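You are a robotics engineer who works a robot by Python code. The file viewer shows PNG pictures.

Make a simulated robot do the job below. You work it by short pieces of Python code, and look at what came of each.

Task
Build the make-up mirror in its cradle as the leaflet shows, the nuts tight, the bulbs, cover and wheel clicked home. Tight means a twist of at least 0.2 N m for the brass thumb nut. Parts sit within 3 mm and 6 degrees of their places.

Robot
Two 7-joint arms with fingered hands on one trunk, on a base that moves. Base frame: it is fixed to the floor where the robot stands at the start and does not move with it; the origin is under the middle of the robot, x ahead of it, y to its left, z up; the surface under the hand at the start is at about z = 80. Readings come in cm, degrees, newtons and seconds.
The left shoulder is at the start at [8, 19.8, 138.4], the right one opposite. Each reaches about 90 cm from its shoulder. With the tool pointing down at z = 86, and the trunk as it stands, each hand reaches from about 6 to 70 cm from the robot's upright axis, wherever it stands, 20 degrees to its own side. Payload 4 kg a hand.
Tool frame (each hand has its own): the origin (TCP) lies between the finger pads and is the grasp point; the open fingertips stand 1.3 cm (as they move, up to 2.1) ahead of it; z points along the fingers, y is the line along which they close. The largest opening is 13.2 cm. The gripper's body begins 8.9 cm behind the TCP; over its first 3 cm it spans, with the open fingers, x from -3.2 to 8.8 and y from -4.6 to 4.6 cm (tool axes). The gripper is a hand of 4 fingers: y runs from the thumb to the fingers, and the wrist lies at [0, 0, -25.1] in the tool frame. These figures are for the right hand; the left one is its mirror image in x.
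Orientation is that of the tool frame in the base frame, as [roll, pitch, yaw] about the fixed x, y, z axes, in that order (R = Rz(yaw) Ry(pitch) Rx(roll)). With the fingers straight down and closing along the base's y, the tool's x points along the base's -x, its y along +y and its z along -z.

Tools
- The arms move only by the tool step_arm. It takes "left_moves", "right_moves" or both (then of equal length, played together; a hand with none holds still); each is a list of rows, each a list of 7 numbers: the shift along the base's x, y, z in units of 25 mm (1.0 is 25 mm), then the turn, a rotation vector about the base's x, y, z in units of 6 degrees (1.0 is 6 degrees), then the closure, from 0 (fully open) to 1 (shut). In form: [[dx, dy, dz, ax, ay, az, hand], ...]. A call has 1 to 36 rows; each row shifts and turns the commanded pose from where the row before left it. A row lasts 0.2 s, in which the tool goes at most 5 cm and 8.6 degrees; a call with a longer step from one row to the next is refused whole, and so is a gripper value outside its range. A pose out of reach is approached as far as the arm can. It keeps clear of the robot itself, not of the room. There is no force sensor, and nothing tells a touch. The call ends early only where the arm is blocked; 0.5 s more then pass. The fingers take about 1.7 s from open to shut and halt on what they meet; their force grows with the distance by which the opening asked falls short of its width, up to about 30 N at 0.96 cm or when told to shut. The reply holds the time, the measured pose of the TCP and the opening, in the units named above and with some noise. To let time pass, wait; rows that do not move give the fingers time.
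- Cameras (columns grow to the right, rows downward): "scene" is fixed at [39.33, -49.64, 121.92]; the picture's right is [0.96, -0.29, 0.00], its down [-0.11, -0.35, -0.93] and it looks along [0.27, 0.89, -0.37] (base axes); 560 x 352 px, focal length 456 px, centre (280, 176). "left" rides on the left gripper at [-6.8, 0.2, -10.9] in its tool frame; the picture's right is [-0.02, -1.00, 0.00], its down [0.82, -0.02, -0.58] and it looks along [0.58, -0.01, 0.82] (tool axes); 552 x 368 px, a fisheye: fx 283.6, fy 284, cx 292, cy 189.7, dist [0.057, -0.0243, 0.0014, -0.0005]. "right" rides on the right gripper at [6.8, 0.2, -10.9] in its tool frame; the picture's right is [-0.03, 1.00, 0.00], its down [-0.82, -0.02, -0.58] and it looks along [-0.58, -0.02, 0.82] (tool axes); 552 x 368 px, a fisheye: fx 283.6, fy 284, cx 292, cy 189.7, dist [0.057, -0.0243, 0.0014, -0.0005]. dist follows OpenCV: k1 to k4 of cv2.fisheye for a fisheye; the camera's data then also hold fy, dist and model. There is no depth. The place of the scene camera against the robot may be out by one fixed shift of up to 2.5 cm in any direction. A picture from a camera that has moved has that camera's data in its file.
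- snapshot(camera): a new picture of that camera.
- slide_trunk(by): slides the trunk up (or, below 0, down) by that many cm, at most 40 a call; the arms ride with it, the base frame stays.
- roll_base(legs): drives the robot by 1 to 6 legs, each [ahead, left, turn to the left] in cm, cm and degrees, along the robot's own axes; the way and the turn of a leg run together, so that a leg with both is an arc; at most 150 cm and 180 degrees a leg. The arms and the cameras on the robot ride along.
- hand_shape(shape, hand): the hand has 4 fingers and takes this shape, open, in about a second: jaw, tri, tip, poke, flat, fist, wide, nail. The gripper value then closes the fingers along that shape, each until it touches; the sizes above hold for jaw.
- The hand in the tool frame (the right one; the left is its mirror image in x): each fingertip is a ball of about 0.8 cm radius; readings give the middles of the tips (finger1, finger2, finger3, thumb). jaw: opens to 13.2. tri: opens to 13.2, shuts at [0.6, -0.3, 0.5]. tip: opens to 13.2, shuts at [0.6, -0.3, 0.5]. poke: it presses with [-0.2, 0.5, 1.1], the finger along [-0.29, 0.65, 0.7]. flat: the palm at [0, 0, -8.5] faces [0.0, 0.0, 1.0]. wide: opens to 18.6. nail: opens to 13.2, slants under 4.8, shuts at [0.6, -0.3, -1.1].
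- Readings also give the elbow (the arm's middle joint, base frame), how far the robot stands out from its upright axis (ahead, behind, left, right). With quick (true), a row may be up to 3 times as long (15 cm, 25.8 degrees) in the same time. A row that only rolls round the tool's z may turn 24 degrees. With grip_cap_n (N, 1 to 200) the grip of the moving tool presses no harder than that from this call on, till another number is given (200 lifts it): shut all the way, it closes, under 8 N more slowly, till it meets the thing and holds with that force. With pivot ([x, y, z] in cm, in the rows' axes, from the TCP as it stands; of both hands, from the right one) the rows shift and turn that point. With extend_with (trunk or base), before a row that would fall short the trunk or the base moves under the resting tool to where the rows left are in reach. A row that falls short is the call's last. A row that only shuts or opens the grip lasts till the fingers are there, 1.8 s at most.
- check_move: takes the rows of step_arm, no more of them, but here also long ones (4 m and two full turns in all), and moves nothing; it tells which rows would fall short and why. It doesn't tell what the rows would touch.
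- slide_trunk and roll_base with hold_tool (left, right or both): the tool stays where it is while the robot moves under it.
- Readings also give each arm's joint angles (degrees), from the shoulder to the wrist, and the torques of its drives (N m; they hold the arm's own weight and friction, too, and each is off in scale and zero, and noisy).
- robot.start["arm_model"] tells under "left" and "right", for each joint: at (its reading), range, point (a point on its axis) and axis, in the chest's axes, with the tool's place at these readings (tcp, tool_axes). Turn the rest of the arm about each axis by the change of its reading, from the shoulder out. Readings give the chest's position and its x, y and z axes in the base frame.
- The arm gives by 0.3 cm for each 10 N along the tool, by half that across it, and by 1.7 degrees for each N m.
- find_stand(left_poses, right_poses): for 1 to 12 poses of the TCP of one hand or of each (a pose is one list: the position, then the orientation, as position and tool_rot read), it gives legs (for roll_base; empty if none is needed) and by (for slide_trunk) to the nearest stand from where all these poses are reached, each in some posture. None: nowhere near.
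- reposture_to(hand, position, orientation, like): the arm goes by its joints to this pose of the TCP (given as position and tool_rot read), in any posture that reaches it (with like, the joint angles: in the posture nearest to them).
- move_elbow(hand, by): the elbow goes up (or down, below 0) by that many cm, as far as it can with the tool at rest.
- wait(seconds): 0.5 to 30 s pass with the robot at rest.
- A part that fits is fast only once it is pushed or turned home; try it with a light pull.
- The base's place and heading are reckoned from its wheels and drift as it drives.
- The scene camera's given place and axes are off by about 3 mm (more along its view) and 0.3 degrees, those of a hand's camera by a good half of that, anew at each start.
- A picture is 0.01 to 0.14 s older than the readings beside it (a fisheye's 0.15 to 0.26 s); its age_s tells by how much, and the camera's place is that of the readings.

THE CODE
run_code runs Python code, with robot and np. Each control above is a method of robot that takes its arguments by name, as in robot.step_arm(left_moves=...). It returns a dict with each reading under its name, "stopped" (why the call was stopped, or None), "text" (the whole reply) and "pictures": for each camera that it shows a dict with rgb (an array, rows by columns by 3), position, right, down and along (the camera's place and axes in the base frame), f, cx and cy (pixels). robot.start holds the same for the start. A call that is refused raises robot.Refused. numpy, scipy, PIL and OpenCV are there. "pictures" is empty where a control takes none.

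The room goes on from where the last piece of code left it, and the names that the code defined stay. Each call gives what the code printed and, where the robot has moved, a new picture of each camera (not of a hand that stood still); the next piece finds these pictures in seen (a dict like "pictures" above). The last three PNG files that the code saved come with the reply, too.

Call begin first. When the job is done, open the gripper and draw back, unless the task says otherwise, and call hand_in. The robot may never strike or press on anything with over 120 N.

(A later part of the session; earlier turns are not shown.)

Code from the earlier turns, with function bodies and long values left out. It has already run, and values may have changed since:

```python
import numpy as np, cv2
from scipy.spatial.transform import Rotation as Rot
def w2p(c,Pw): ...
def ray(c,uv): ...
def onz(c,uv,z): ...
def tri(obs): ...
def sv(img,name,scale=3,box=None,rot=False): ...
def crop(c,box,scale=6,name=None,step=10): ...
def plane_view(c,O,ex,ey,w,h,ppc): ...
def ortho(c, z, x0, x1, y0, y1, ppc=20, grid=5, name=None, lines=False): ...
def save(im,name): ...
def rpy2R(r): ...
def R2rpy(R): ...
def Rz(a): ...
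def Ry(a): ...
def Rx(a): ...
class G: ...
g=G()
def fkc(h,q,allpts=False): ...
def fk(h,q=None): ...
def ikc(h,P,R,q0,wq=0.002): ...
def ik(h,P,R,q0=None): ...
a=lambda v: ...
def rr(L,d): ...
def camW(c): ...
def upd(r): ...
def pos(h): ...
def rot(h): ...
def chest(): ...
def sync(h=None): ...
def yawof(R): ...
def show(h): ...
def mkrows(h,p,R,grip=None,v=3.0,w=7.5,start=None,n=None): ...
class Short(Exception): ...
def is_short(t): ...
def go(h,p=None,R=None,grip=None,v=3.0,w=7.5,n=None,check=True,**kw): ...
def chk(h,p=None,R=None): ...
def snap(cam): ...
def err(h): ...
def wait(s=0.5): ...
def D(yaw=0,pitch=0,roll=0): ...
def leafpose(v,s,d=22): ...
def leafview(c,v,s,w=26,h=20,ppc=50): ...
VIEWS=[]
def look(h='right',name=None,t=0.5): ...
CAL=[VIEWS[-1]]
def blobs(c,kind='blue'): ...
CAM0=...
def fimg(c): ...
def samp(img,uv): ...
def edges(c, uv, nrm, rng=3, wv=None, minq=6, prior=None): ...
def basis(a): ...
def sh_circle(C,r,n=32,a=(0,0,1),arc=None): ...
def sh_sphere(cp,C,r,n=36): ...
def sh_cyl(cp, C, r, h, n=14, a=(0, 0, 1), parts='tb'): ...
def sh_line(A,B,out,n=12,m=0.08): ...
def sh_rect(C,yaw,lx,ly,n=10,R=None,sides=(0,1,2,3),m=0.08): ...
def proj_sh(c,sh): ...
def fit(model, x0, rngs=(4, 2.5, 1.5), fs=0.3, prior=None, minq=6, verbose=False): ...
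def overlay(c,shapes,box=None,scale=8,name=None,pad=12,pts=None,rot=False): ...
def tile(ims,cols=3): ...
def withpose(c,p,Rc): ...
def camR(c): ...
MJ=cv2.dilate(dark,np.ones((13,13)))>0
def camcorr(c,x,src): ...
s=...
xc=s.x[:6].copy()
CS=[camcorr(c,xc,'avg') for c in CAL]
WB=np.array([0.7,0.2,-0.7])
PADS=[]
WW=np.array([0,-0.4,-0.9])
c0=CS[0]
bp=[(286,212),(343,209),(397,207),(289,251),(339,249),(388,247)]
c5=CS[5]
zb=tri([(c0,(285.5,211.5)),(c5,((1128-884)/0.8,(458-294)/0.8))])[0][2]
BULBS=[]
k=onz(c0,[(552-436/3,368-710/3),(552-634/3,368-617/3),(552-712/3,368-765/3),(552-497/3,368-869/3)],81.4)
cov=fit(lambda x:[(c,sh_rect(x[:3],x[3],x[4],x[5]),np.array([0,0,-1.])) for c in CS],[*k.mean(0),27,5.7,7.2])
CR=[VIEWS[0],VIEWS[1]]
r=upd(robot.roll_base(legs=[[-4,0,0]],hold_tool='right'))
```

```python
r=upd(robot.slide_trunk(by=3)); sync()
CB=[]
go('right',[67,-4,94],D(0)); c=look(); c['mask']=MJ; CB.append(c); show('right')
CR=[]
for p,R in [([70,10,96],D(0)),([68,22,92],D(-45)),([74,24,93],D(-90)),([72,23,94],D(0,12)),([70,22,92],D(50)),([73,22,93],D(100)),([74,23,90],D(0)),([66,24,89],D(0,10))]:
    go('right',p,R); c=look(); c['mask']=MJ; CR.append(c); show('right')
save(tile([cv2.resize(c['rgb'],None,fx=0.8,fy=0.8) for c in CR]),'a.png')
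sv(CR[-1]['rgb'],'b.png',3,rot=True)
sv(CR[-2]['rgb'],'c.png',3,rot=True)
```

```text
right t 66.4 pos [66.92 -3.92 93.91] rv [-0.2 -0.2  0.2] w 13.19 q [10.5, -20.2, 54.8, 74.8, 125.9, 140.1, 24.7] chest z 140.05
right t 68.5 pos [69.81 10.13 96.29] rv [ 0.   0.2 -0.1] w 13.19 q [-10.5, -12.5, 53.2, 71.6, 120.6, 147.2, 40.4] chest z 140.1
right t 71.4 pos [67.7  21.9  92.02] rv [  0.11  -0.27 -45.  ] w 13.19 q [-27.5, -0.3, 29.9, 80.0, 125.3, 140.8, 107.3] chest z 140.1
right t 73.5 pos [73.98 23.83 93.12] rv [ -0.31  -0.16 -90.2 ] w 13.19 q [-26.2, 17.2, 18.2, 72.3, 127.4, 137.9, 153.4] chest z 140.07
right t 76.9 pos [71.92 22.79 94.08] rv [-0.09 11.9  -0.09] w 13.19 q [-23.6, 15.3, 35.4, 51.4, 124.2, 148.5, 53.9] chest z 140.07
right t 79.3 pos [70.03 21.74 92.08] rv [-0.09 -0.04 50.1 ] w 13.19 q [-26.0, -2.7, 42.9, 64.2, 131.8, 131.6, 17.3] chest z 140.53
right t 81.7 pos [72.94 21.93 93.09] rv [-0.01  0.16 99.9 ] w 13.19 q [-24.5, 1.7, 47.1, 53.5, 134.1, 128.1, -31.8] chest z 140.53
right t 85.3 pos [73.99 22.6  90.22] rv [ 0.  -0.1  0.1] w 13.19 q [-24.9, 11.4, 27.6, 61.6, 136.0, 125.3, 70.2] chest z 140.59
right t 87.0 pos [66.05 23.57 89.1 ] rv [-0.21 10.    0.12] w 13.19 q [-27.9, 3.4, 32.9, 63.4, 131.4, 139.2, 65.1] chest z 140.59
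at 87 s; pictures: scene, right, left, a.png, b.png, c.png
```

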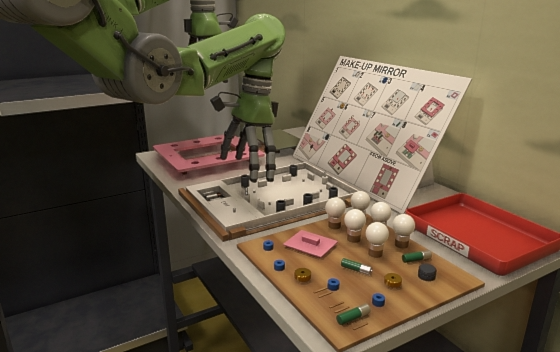

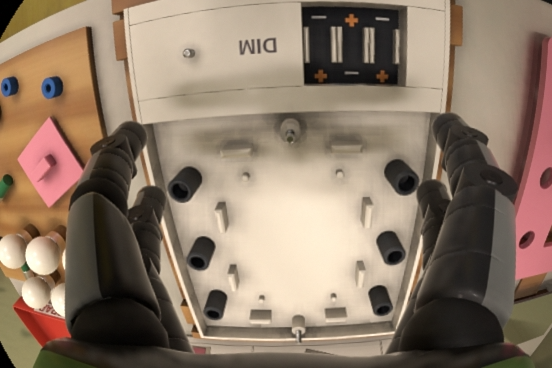

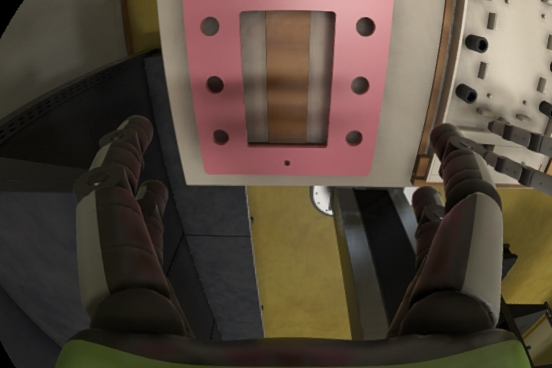

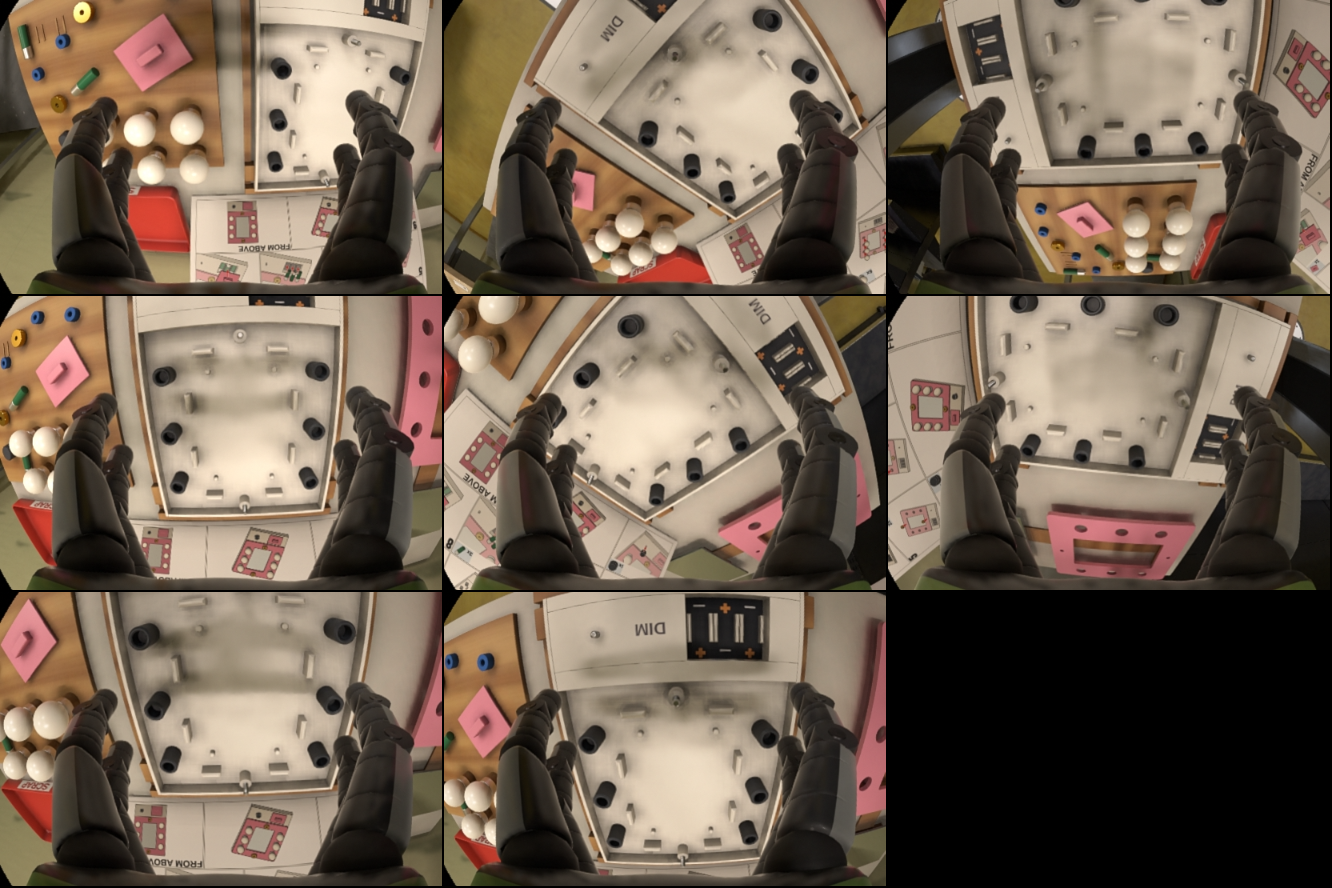

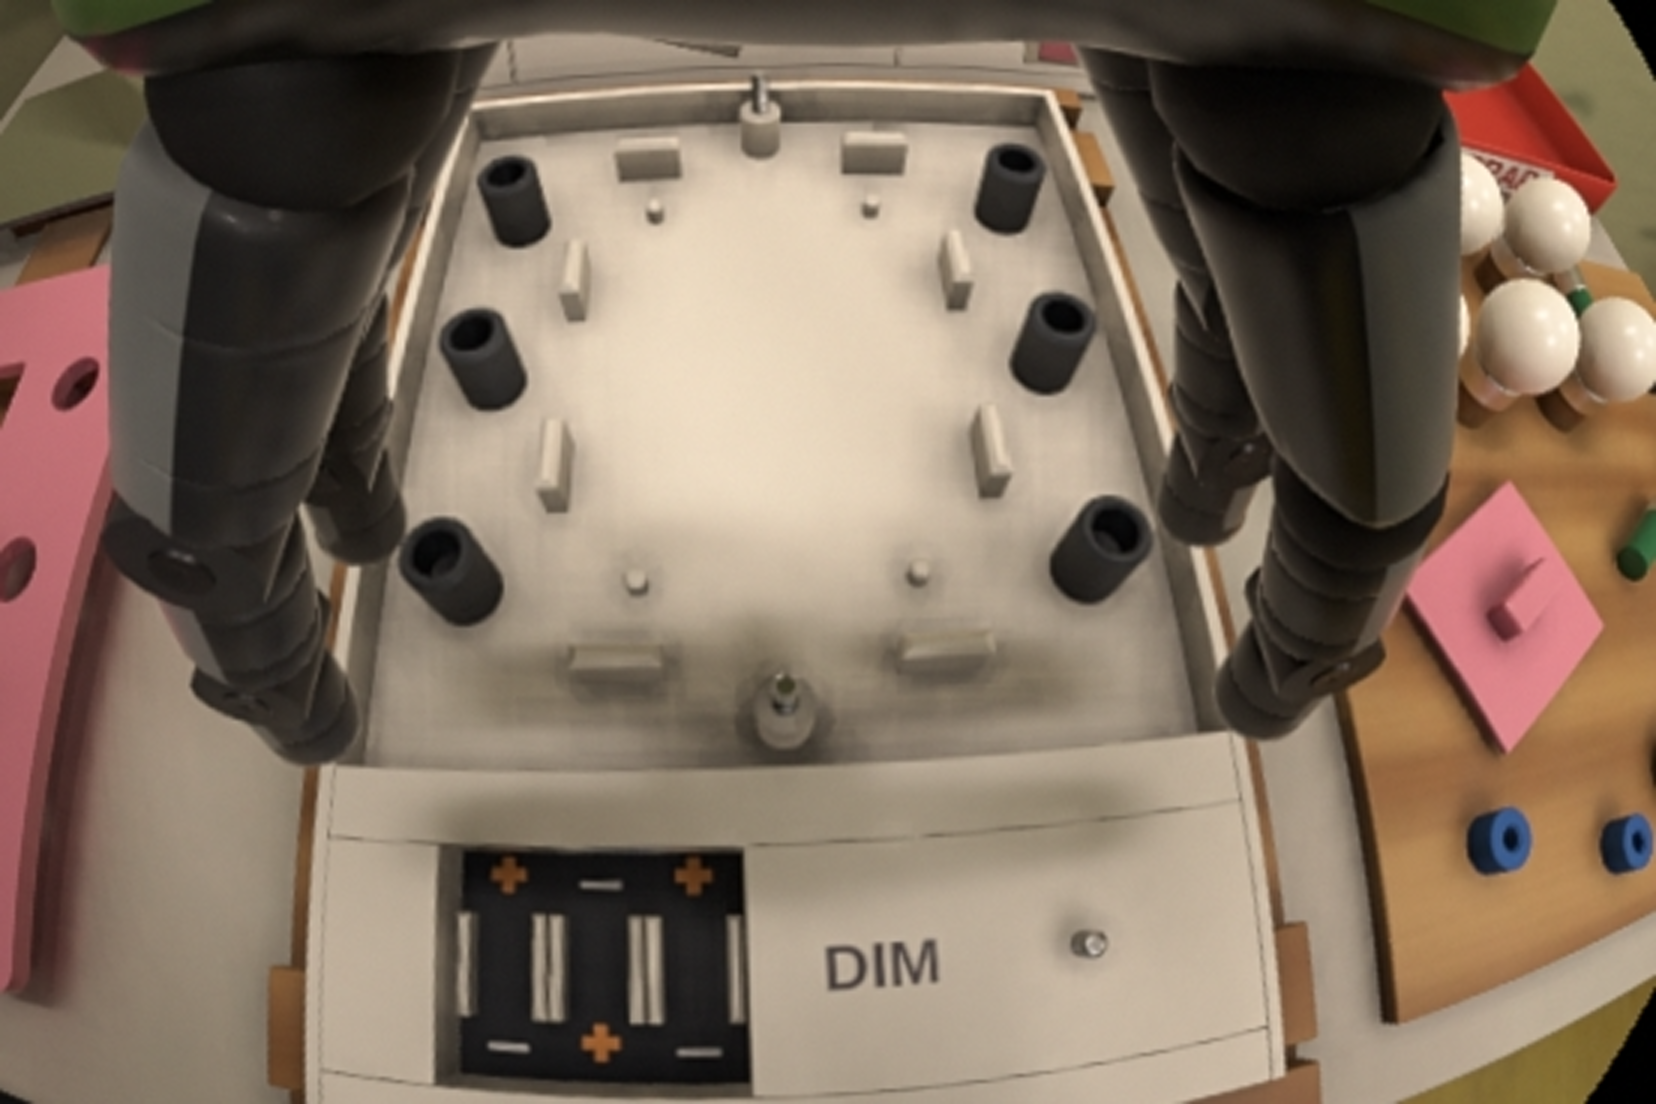

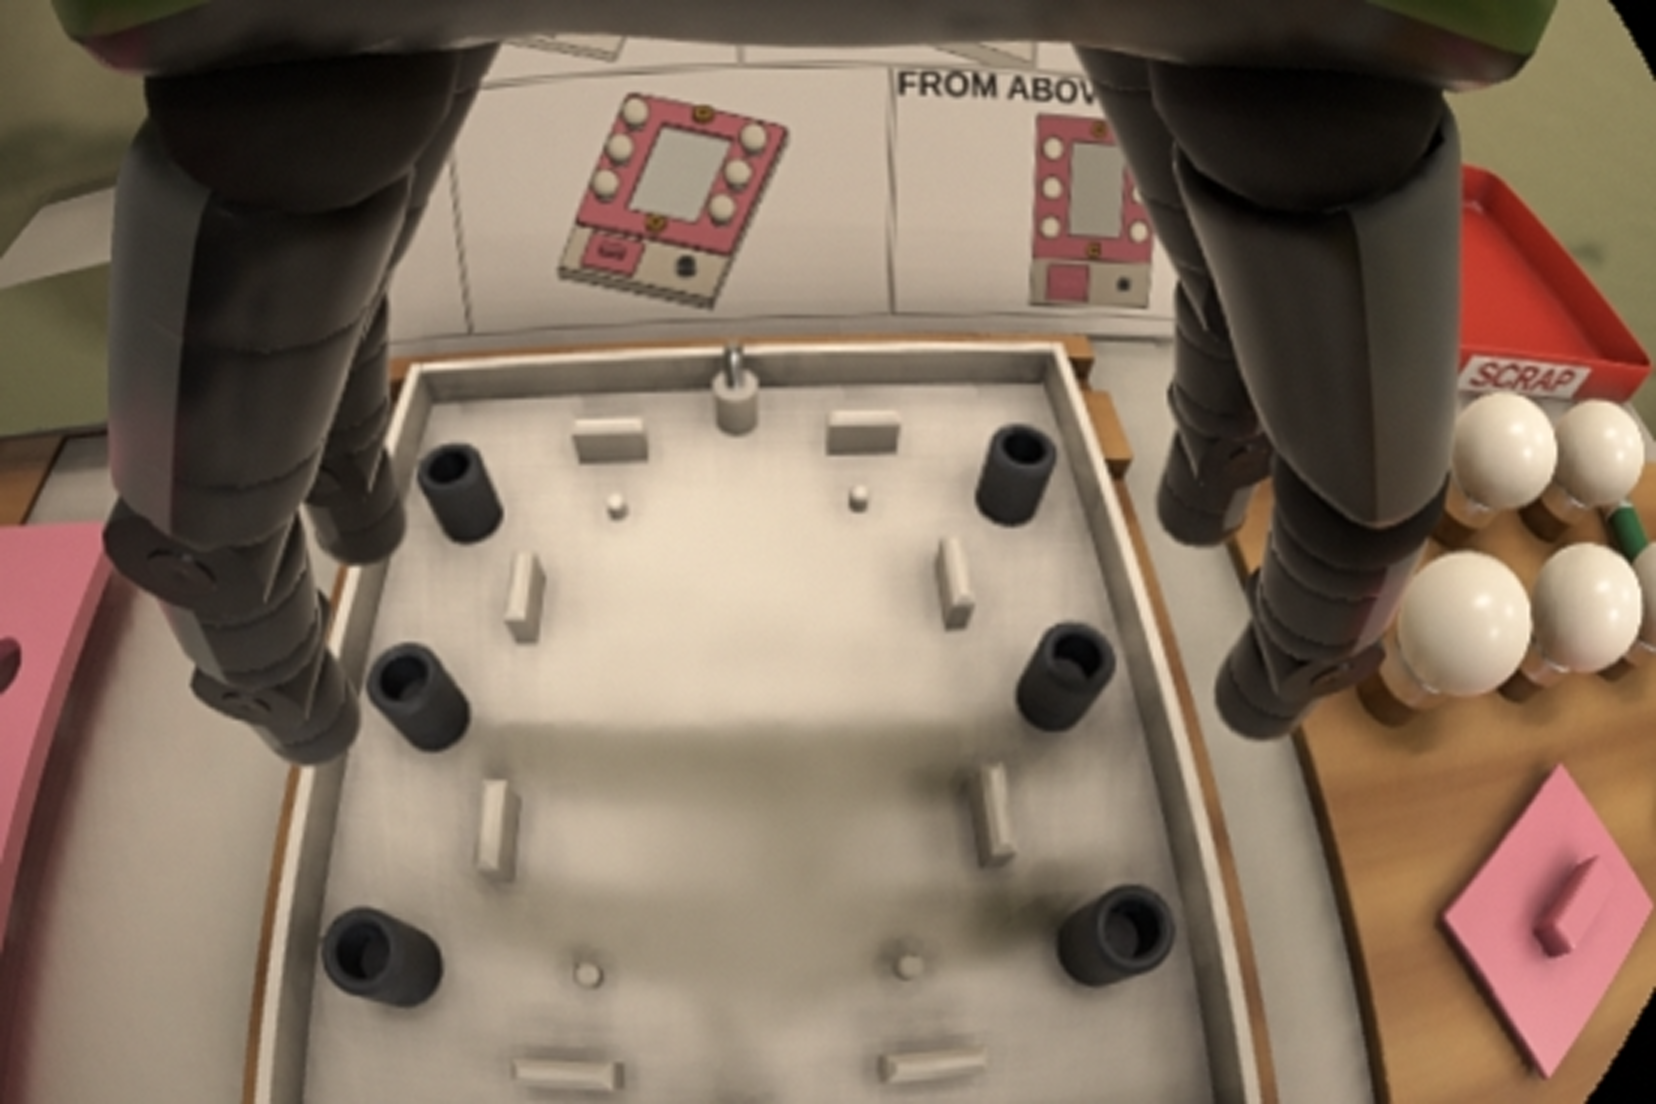

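```python
import time
C2=[camcorr(c,xc,'avg') for c in CB+CR]
def rp(x,y,s=3): return (552-x/s-0.5,368-y/s-0.5)
cA,cB=C2[-1],C2[-2]
tops=[tri([(cA,rp(*a)),(cB,rp(*b))]) for a,b in [((1116,527),(1135,923)),((1066,315),(1077,650)),((1018,160),(1024,445)),((437,550),(363,948)),((473,332),(405,673)),((508,173),(450,465))]]
for t in tops: print(t)
WD=np.array([.58,.58,.58])
SOCK=[]
for t in tops:
    x=fit(lambda x:[(c,sh_cyl(c['position'],x[:3],x[3],x[4]),WD) for c in C2],[*t[0],0.95,2.3],minq=20); print(x,g.q); SOCK.append(x)
V_all=CAL+CB+CR; nA=len(CAL)
def unpack(x):
    o={}; o['cam']=x[:6]; o['shift']=x[6:9]; k=9
    o['pads']=x[k:k+8].reshape(4,2);k+=8; o['pad']=x[k:k+3];k+=3
    o['bulbs']=x[k:k+18].reshape(6,3);k+=18; o['br']=x[k];k+=1
    o['cov']=x[k:k+6];k+=6
    o['sock']=x[k:k+12].reshape(6,2);k+=12; o['sk']=x[k:k+3];k+=3
    o['v']=x[k:].reshape(-1,6); return o
BASEV=[camcorr(c,np.zeros(6),'avg') for c in V_all]
def viewcam(i,o):
    A,Rm=CAM0['right']; b=BASEV[i]; tR=(Rm.T@camR(b)).T; tp=b['position']-tR@A
    tp=tp+o['v'][i,:3]; tR=Rot.from_rotvec(o['v'][i,3:],degrees=True).as_matrix()@tR
    if i<nA:
        Rs=Rz(o['shift'][2]); c0=np.array([65,-5,0]); tp=Rs@(tp-c0)+c0+[o['shift'][0],o['shift'][1],0]; tR=Rs@tR
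    x=o['cam']; return withpose(b,tp+tR@(A+x[:3]),Rot.from_rotvec(x[3:6],degrees=True).as_matrix()@Rm@tR.T)
def cat(shs): return tuple(np.vstack([k[i] for k in shs]) for i in range(3))
def model(x):
    o=unpack(x); out=[]
    for i in range(len(V_all)):
        c=viewcam(i,o); cp=c['position']
        out.append((c,cat([sh_cyl(cp,[*p,o['pad'][0]],o['pad'][1],o['pad'][2],8) for p in o['pads']]),WB))
        out.append((c,cat([sh_sphere(cp,p,o['br'],16) for p in o['bulbs']]),WW))
        out.append((c,sh_rect(o['cov'][:3],*o['cov'][3:],n=8),np.array([0,0,-1.])))
        if i>nA: out.append((c,cat([sh_cyl(cp,[*p,o['sk'][0]],o['sk'][1],o['sk'][2],8) for p in o['sock']]),WD))
    return out
def prior(x):
    o=unpack(x); k=0.3*1.5
    return np.r_[o['cam'][:3]/0.3*k,o['cam'][3:]/0.3*k,(o['v'][:,:3]/0.05*k).ravel(),(o['v'][:,3:]/0.08*k).ravel()]
x0=np.r_[xc,0,0,0,np.array(PADS)[:,:2].ravel(),81.9,0.88,1.0,np.array(BULBS)[:,:3].ravel(),1.9,cov,np.array(SOCK)[:,:2].ravel(),np.mean(SOCK,0)[2:],np.zeros(6*len(V_all))]
t0=time.time()
def fit2(model,x0,prior,rngs=(3,1.5),its=4,minq=15):
    x=np.array(x0,float)
    for rng in rngs:
        M=[]
        for c,sh,wv in model(x):
            uv,n=proj_sh(c,sh); e,ok=edges(c,uv,n,rng,wv,minq); M.append((e,n,ok))
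        def f(x): return np.concatenate([((w2p(c,sh[0])-e)*n).sum(1)[ok] for (c,sh,wv),(e,n,ok) in zip(model(x),M)])
        r=f(x); J=np.stack([(f(x+1e-3*np.eye(len(x))[k])-r)/1e-3 for k in range(len(x))],1)
        p=prior(x); Jp=np.stack([(prior(x+1e-3*np.eye(len(x))[k])-p)/1e-3 for k in range(len(x))],1)
        dx=np.zeros(len(x))
        for it in range(15):
            w=1/(1+((r+J@dx)/(0.3 if it>4 else 0.8))**2)
            H=J.T@(w[:,None]*J)+Jp.T@Jp+1e-6*np.eye(len(x)); dx=-np.linalg.solve(H,J.T@(w*r)+Jp.T@p)
        x=x+dx; r=f(x)
    g.sd=np.sqrt(np.diag(np.linalg.inv(H)))*0.4; g.q=(len(r),round(float(np.median(np.abs(r))),2),round(float((np.abs(r)<0.6).mean()),2))
    return x
xb=fit2(model,x0,prior); print(time.time()-t0,g.q)
o=unpack(xb); sd=unpack(g.sd)
for k in o: print(k,o[k], sd[k] if k in('cam','shift','pad','sk') else '')
```

```text
(array([69.86, 15.34, 83.07]), [array([-0.47,  0.02]), array([ 0.54, -0.03])])
(array([76.67, 15.29, 82.78]), [array([ 0.35, -0.01]), array([-0.41,  0.02])])
(array([83.34, 15.41, 82.82]), [array([ 0.09, -0.  ]), array([-0.1 ,  0.01])])
(array([69.53, 31.74, 83.2 ]), [array([0.12, 0.04]), array([-0.13, -0.04])])
(array([76.31, 31.97, 82.88]), [array([0.16, 0.06]), array([-0.18, -0.07])])
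(array([82.84, 32.  , 83.  ]), [array([0.29, 0.13]), array([-0.33, -0.15])])
[69.69 15.49 83.14  0.99  2.32] (209, 0.4, 0.72)
[76.26 15.56 83.09  0.99  2.3 ] (207, 0.39, 0.7)
[82.84 15.64 83.07  0.98  2.32] (180, 0.31, 0.77)
[69.46 31.87 82.93  1.02  2.17] (174, 0.31, 0.76)
[76.05 31.93 83.01  1.    2.27] (150, 0.34, 0.85)
[82.65 32.   83.06  0.96  2.41] (151, 0.36, 0.78)
18.456902265548706 (2648, 0.1, 0.98)
cam [-0.3   0.19  0.19  0.12  0.08 -0.17] [0.02 0.02 0.09 0.03 0.05 0.07]
shift [-0.04  0.03 -0.09] [0.04 0.05 0.05]
pads [[ 67.1  -17.36]
 [ 63.72 -11.12]
 [ 59.24  -2.51]
 [ 60.63   3.86]] 
pad [81.95  0.87  1.02] [0.09 0.   0.01]
bulbs [[75.58 -6.84 84.85]
 [75.5  -1.04 84.86]
 [75.43  4.76 84.86]
 [81.55 -6.76 84.86]
 [81.48 -0.97 84.87]
 [81.42  4.83 84.86]] 
br 1.8880974732242428 
cov [67.48  0.93 81.55 26.83  6.14  7.54] 
sock [[69.69 15.47]
 [76.28 15.55]
 [82.87 15.63]
 [69.49 31.86]
 [76.08 31.94]
 [82.68 32.02]] 
sk [83.    0.99  2.35] [0.09 0.   0.02]
v [[-0.01 -0.03  0.04 -0.04 -0.01  0.06]
 [-0.01 -0.05  0.02 -0.04  0.02 -0.03]
 [-0.01 -0.02 -0.02 -0.    0.   -0.01]
 [-0.04  0.04  0.03  0.01  0.    0.  ]
 [-0.02  0.    0.03  0.02 -0.    0.12]
 [ 0.    0.02 -0.04  0.04 -0.01 -0.06]
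 [ 0.02 -0.04 -0.03  0.   -0.03  0.01]
 [ 0.03  0.03  0.02  0.05 -0.01 -0.07]
 [ 0.04  0.05 -0.01  0.02 -0.   -0.01]
 [ 0.03  0.01  0.02  0.02 -0.03 -0.06]
 [ 0.   -0.05 -0.05 -0.03 -0.02  0.01]
 [ 0.02 -0.03  0.01 -0.04 -0.03  0.04]
 [-0.03  0.01 -0.06  0.07 -0.01 -0.02]
 [ 0.05  0.03  0.02 -0.04  0.02  0.01]
 [-0.07 -0.04  0.02 -0.01  0.02 -0.02]
 [ 0.02 -0.05 -0.    0.   -0.01  0.05]
 [-0.01  0.05 -0.02  0.01  0.01 -0.05]
 [-0.01  0.07  0.03  0.06  0.03  0.  ]]
at 87 s; pictures: none, as the robot has not moved
```

```python
A_,Rm_=CAM0['right']
MOUNT={'right':(A_+o['cam'][:3],Rot.from_rotvec(o['cam'][3:],degrees=True).as_matrix()@Rm_)}
RV=[viewcam(i,o) for i in range(len(V_all))]
OBJ={k:np.array(v).copy() for k,v in o.items()}
sk=OBJ['sock']; CC=sk.mean(0); 
CY=np.degrees(np.arctan2((sk[2]-sk[0]+sk[5]-sk[3])[1],(sk[2]-sk[0]+sk[5]-sk[3])[0])); print(CC,CY,np.degrees(np.arctan2(*(-(sk[3:]-sk[:3]).sum(0)*[1,-1]))))
CY=0.70
def cw(x,y,z): return np.r_[CC+Rz(CY)[:2,:2]@np.array([x,y]),z]
def wc(p): p=np.asarray(p); return np.r_[Rz(-CY)[:2,:2]@(p[:2]-CC),p[2:]]
print([wc(p) for p in sk])
def cview(c,x,y,z,w=4,ppc=60,h=None):
    h=h or w
    im=plane_view(c,cw(x+h/2,y+w/2,z),Rz(CY)@[0,-1,0],Rz(CY)@[-1,0,0],w,h,ppc)
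    for xx in np.arange(np.ceil((x-h/2)*2)/2,x+h/2,0.5):
        for yy in np.arange(np.ceil((y-w/2)*2)/2,y+w/2,0.5):
            cv2.circle(im,(int((y+w/2-yy)*ppc),int((x+h/2-xx)*ppc)),1,(0,255,255) if (xx%1==0 and yy%1==0) else (0,120,255),-1)
    for xx in np.arange(np.ceil(x-h/2),x+h/2,1): cv2.putText(im,'%g'%xx,(2,int((x+h/2-xx)*ppc)+4),0,0.35,(255,0,0),1)
    for yy in np.arange(np.ceil(y-w/2),y+w/2,1): cv2.putText(im,'%g'%yy,(int((y+w/2-yy)*ppc)-6,10),0,0.35,(255,0,0),1)
    return im
cA,cB=RV[-1],RV[-2]
for nm,a,b in [('pinNR',(918,570),(907,965)),('pinNL',(636,580),(588,974)),('pinFR',(871,204),(859,493)),('pinFL',(654,207),(616,502)),('studF',(757,77),(733,352)),('bossF',(760,111),(735,383))]:
    X,e=tri([(cA,rp(*a)),(cB,rp(*b))]); print(nm,wc(X),e)
cs=[RV[i] for i in (11,12,13,14,15,16,17)]
save(tile([cview(c,x,y,81.3,3,60) for (x,y) in [(-6.6,-3.5),(-6.6,3.5),(6.6,-3.5),(6.6,3.5)] for c in cs],7),'a.png')
save(tile([cview(c,x,y,82.5,4,45) for (x,y) in [(-10,0),(10,0),(-15.7,-6)] for c in cs],7),'b.png')
save(cview(cA,-15.7,0,82.5,24,55,10),'c.png')
```

```text
[76.18 23.75] 0.6927159047547301 0.6906463815220181
[array([-6.59, -8.19]), array([-0. , -8.2]), array([ 6.59, -8.2 ]), array([-6.59,  8.19]), array([0. , 8.2]), array([6.6 , 8.19])]
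pinNR [-6.56 -3.56 81.02] [array([-0.06, -0.  ]), array([0.06, 0.  ])]
pinNL [-6.55  3.61 80.97] [array([-0.06, -0.01]), array([0.07, 0.01])]
pinFR [ 7.07 -3.68 80.61] [array([0.07, 0.01]), array([-0.08, -0.01])]
pinFL [ 6.62  3.6  81.15] [array([-0.1 , -0.03]), array([0.11, 0.03])]
studF [ 9.88  0.03 83.93] [array([-0.47, -0.1 ]), array([0.53, 0.12])]
bossF [10.41 -0.01 82.11] [array([0.03, 0.01]), array([-0.04, -0.01])]
at 87 s; pictures: a.png, b.png, c.png
```

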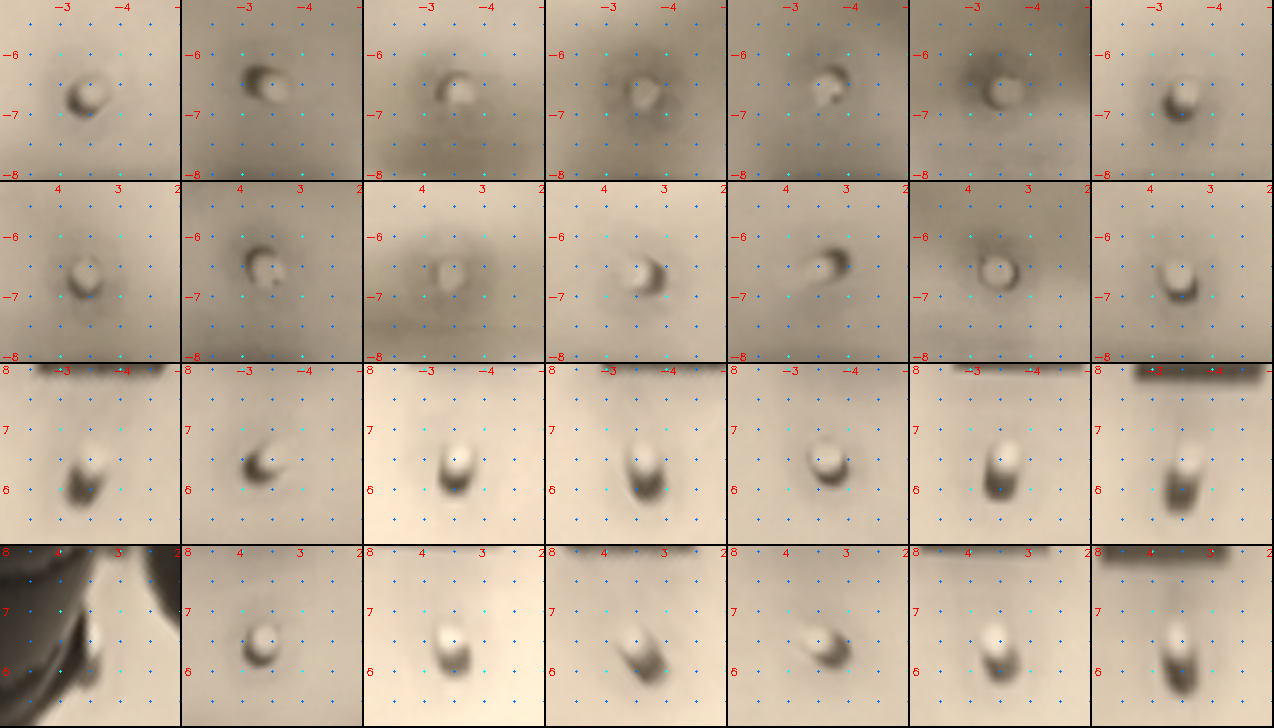

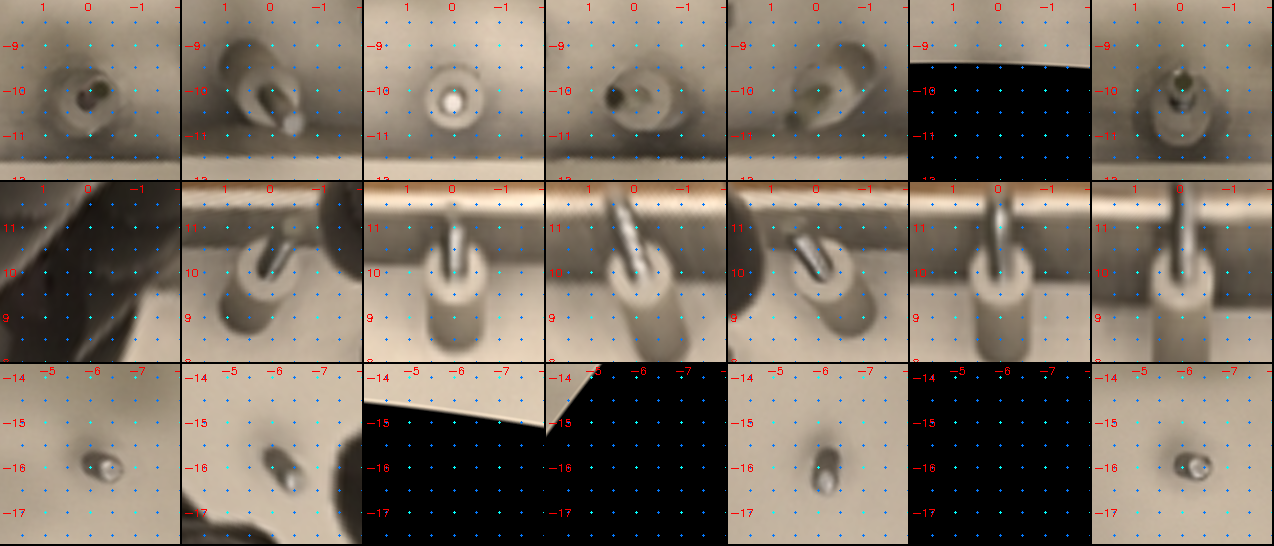

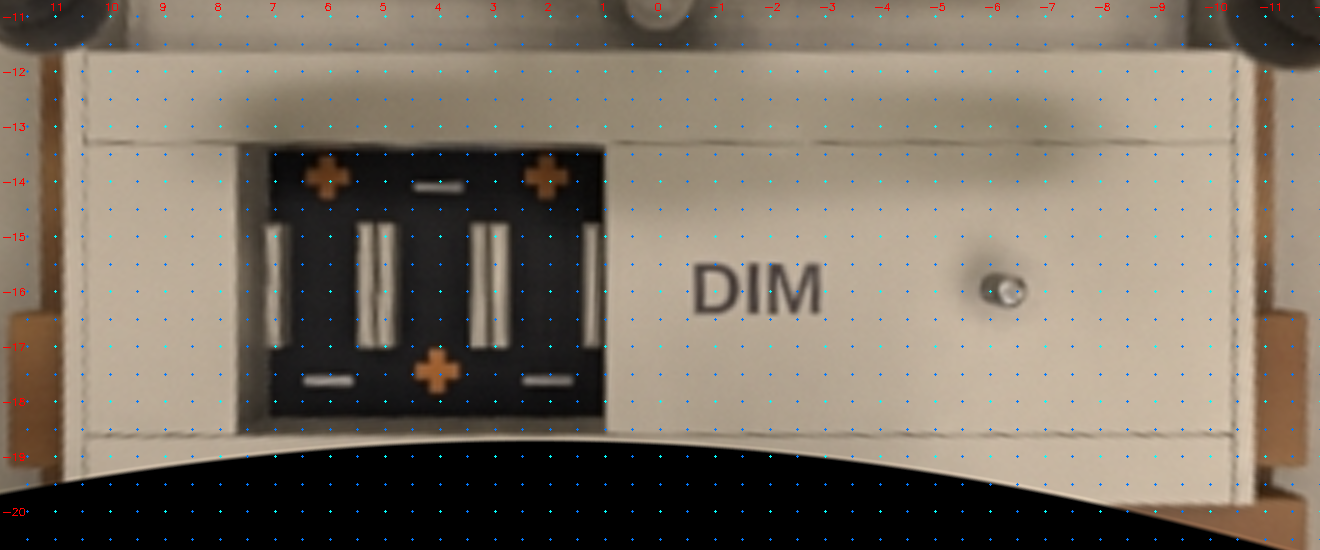

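```python
def grip(h,val,n=1,**kw):
    r=upd(robot.step_arm(**{h+'_moves':[[0,0,0,0,0,0,float(val)]]*n},**kw)); g.grip[h]=float(val); return r
def shape(h,s):
    r=upd(robot.hand_shape(shape=s,hand=h)); g.grip[h]=0.0; return r
go('right',[68,10,95],D(0))
ims=[];TIPS={}
for s_ in ['tip','nail','tri']:
    shape('right',s_)
    for v in [0,0.5,0.65,0.75,0.85,1.0]:
        grip('right',v); wait(0.5); print(s_,v,g.st['right_grip_width'],g.st['right_fingertips']); TIPS[s_,v]=g.st['right_fingertips']
        if v in (0.85,): ims.append(snap('right')['rgb'][::-1,::-1]); ims.append(cv2.resize(snap('scene')['rgb'][20:204,160:436],None,fx=2,fy=2))
save(tile(ims,2),'a.png')
```

```text
tip 0 13.19 [[1.84, 7.42, 0.46], [-1.82, 7.37, 0.48], [-1.78, -7.39, 0.46], [1.78, -7.38, 0.49]]
tip 0.5 6.58 [[1.77, 4.1, 0.53], [-1.77, 4.1, 0.53], [-1.76, -4.15, 0.47], [1.8, -4.15, 0.46]]
tip 0.65 4.64 [[1.82, 3.0, 0.49], [-1.75, 3.13, 0.56], [-1.67, -3.1, 0.47], [1.83, -3.0, 0.59]]
tip 0.75 3.41 [[1.83, 2.49, 0.5], [-1.74, 2.45, 0.52], [-1.81, -2.52, 0.53], [1.77, -2.51, 0.62]]
tip 0.85 2.04 [[1.76, 1.83, 0.48], [-1.79, 1.84, 0.5], [-1.81, -1.76, 0.56], [1.8, -1.8, 0.51]]
tip 1.0 0.02 [[1.84, 0.61, 0.56], [-1.76, 0.53, 0.41], [-1.84, -0.46, 0.43], [1.87, -0.35, 0.41]]
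nail 0 13.16 [[1.88, 7.41, 0.43], [-1.8, 7.44, 0.49], [-1.8, -7.43, 0.48], [1.8, -7.42, 0.54]]
nail 0.5 6.62 [[1.81, 4.03, 0.07], [-1.85, 4.1, 0.2], [-1.83, -4.08, 0.14], [1.83, -4.01, 0.19]]
nail 0.65 4.79 [[1.78, 3.15, -1.1], [-1.81, 3.15, -1.09], [-1.77, -3.1, -1.16], [1.77, -3.11, -1.14]]
nail 0.75 3.27 [[1.78, 2.42, -1.05], [-1.73, 2.39, -1.11], [-1.79, -2.51, -1.07], [1.7, -2.46, -1.07]]
nail 0.85 1.98 [[1.75, 1.76, -1.06], [-1.77, 1.82, -1.04], [-1.81, -1.8, -1.05], [1.79, -1.82, -1.04]]
nail 1.0 0.02 [[1.75, 0.41, -1.22], [-1.83, 0.53, -1.14], [-1.9, -0.53, -1.12], [1.8, -0.48, -1.2]]
tri 0 13.1 [[1.83, 7.36, 0.47], [-1.79, 7.43, 0.56], [-1.78, -7.48, 0.5], [1.83, -7.41, 0.52]]
tri 0.5 6.56 [[1.85, 3.98, 0.51], [-1.76, 3.91, 0.52], [-1.77, -3.99, 0.49], [1.79, -4.04, 0.52]]
tri 0.65 4.59 [[1.77, 3.08, 0.51], [-1.78, 3.09, 0.5], [-1.82, -3.16, 0.6], [1.85, -3.09, 0.48]]
tri 0.75 3.39 [[1.81, 2.35, 0.48], [-1.84, 2.42, 0.5], [-1.85, -2.42, 0.54], [1.79, -2.39, 0.39]]
tri 0.85 2.0 [[1.81, 1.74, 0.5], [-1.77, 1.76, 0.54], [-1.77, -1.79, 0.43], [1.76, -1.64, 0.42]]
tri 1.0 0.0 [[1.76, 0.48, 0.35], [-1.82, 0.54, 0.44], [-1.78, -0.41, 0.42], [1.82, -0.36, 0.41]]
at 122 s; pictures: scene, right, a.png
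```

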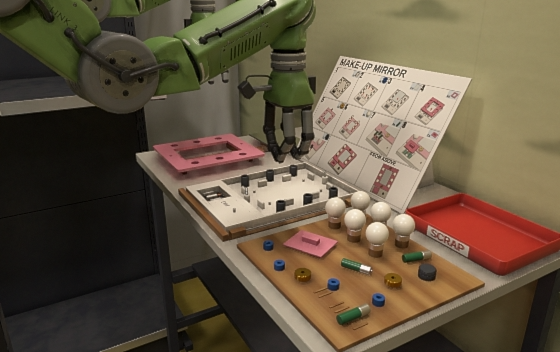

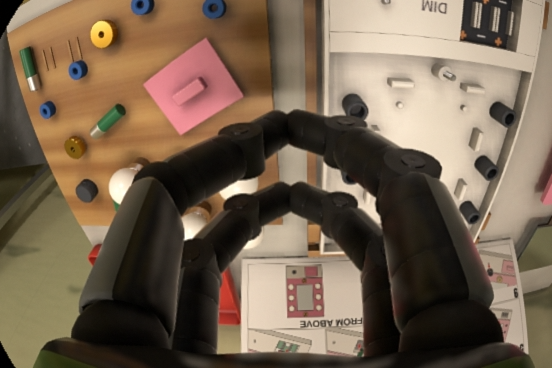

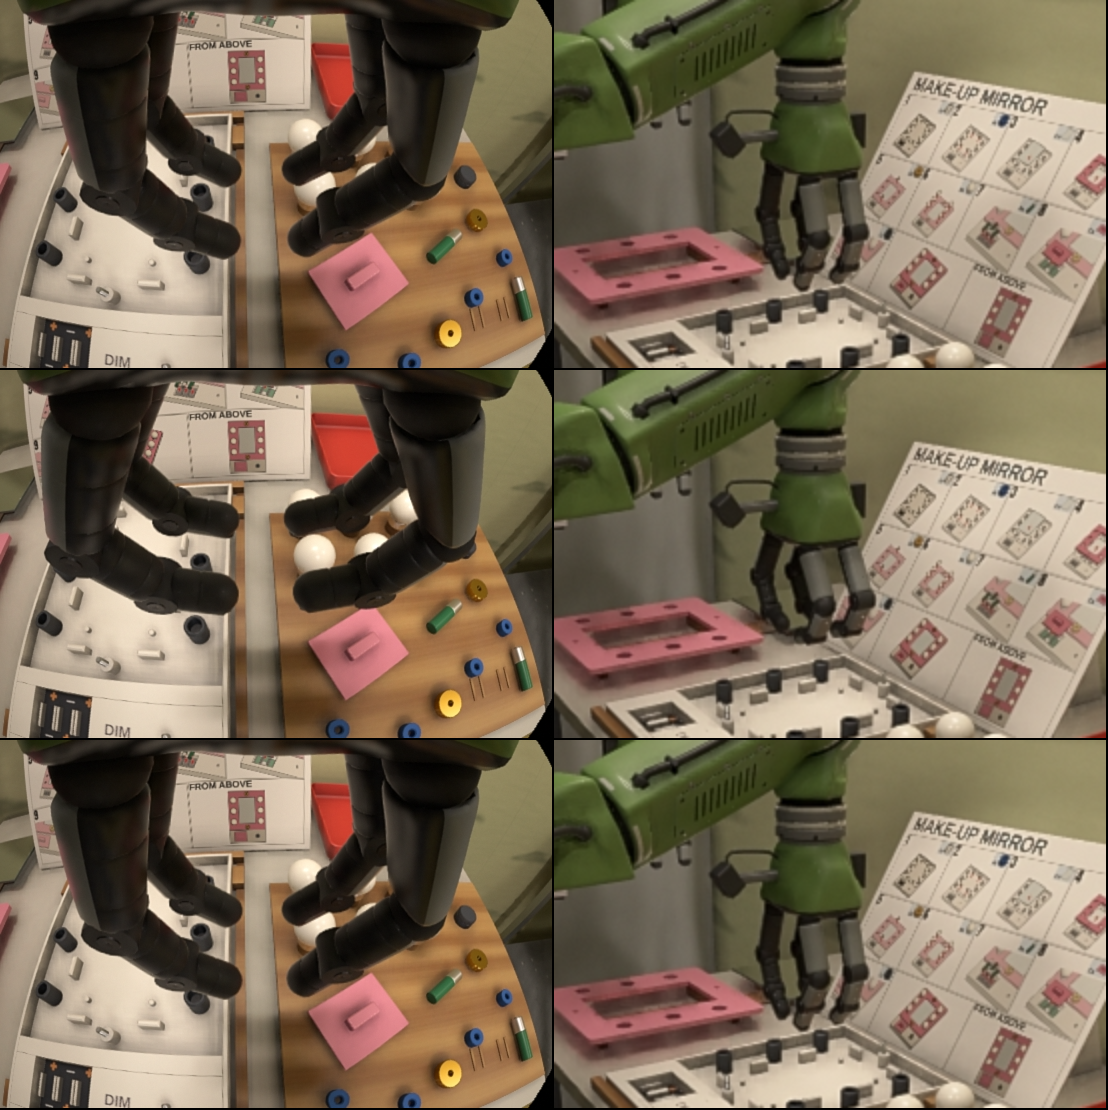

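```python
def toolcam(c,h='right'):
    A,Rm=MOUNT[h]; return withpose(c,A,Rm)
def fview(c,x,ppc=45,h='right'):
    im=plane_view(toolcam(c,h),[x,10,-9],[0,-1,0],[0,0,1],20,12,ppc)
    for y in range(-9,10):
        for z in range(-8,3): cv2.circle(im,(int((10-y)*ppc),int((z+9)*ppc)),1,(0,255,255),-1)
        cv2.putText(im,str(y),(int((10-y)*ppc)-5,12),0,0.4,(255,255,0),1)
    for z in range(-8,3): cv2.putText(im,str(z),(2,int((z+9)*ppc)+4),0,0.4,(255,255,0),1)
    return im
def bright(c,gm=0.55):
    d=dict(c); d['rgb']=(255*(c['rgb']/255.)**gm).astype(np.uint8); return d
go('right',[74,23,95],D(0))
shape('right','tip'); FP={}
for v in [0,0.4,0.6,0.7,0.8,0.9]:
    grip('right',v); wait(0.5); FP[v]=snap('right'); FP[v]['tips']=np.array(g.st['right_fingertips']); print(v,g.st['right_grip_width'],g.st['right_fingertips'])
save(tile([fview(bright(FP[v]),2.7,40) for v in (0,0.4,0.7,0.9)],2),'a.png')
save(tile([fview(bright(FP[v]),1.8,40) for v in (0,0.4,0.7,0.9)],2),'b.png')
```

```text
0 13.18 [[1.79, 7.4, 0.57], [-1.88, 7.39, 0.47], [-1.79, -7.36, 0.45], [1.8, -7.41, 0.66]]
0.4 7.93 [[1.79, 4.73, 0.5], [-1.92, 4.76, 0.48], [-1.8, -4.69, 0.45], [1.87, -4.86, 0.59]]
0.6 5.23 [[1.8, 3.48, 0.56], [-1.9, 3.33, 0.49], [-1.8, -3.31, 0.44], [1.79, -3.38, 0.48]]
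0.7 4.01 [[1.75, 2.78, 0.53], [-1.8, 2.82, 0.54], [-1.73, -2.78, 0.51], [1.8, -2.84, 0.55]]
0.8 2.68 [[1.72, 2.08, 0.5], [-1.77, 2.08, 0.51], [-1.85, -2.07, 0.52], [1.78, -2.15, 0.5]]
0.9 1.24 [[1.81, 1.39, 0.51], [-1.83, 1.32, 0.45], [-1.83, -1.48, 0.5], [1.82, -1.5, 0.61]]
at 135 s; pictures: scene, right, a.png, b.png
```

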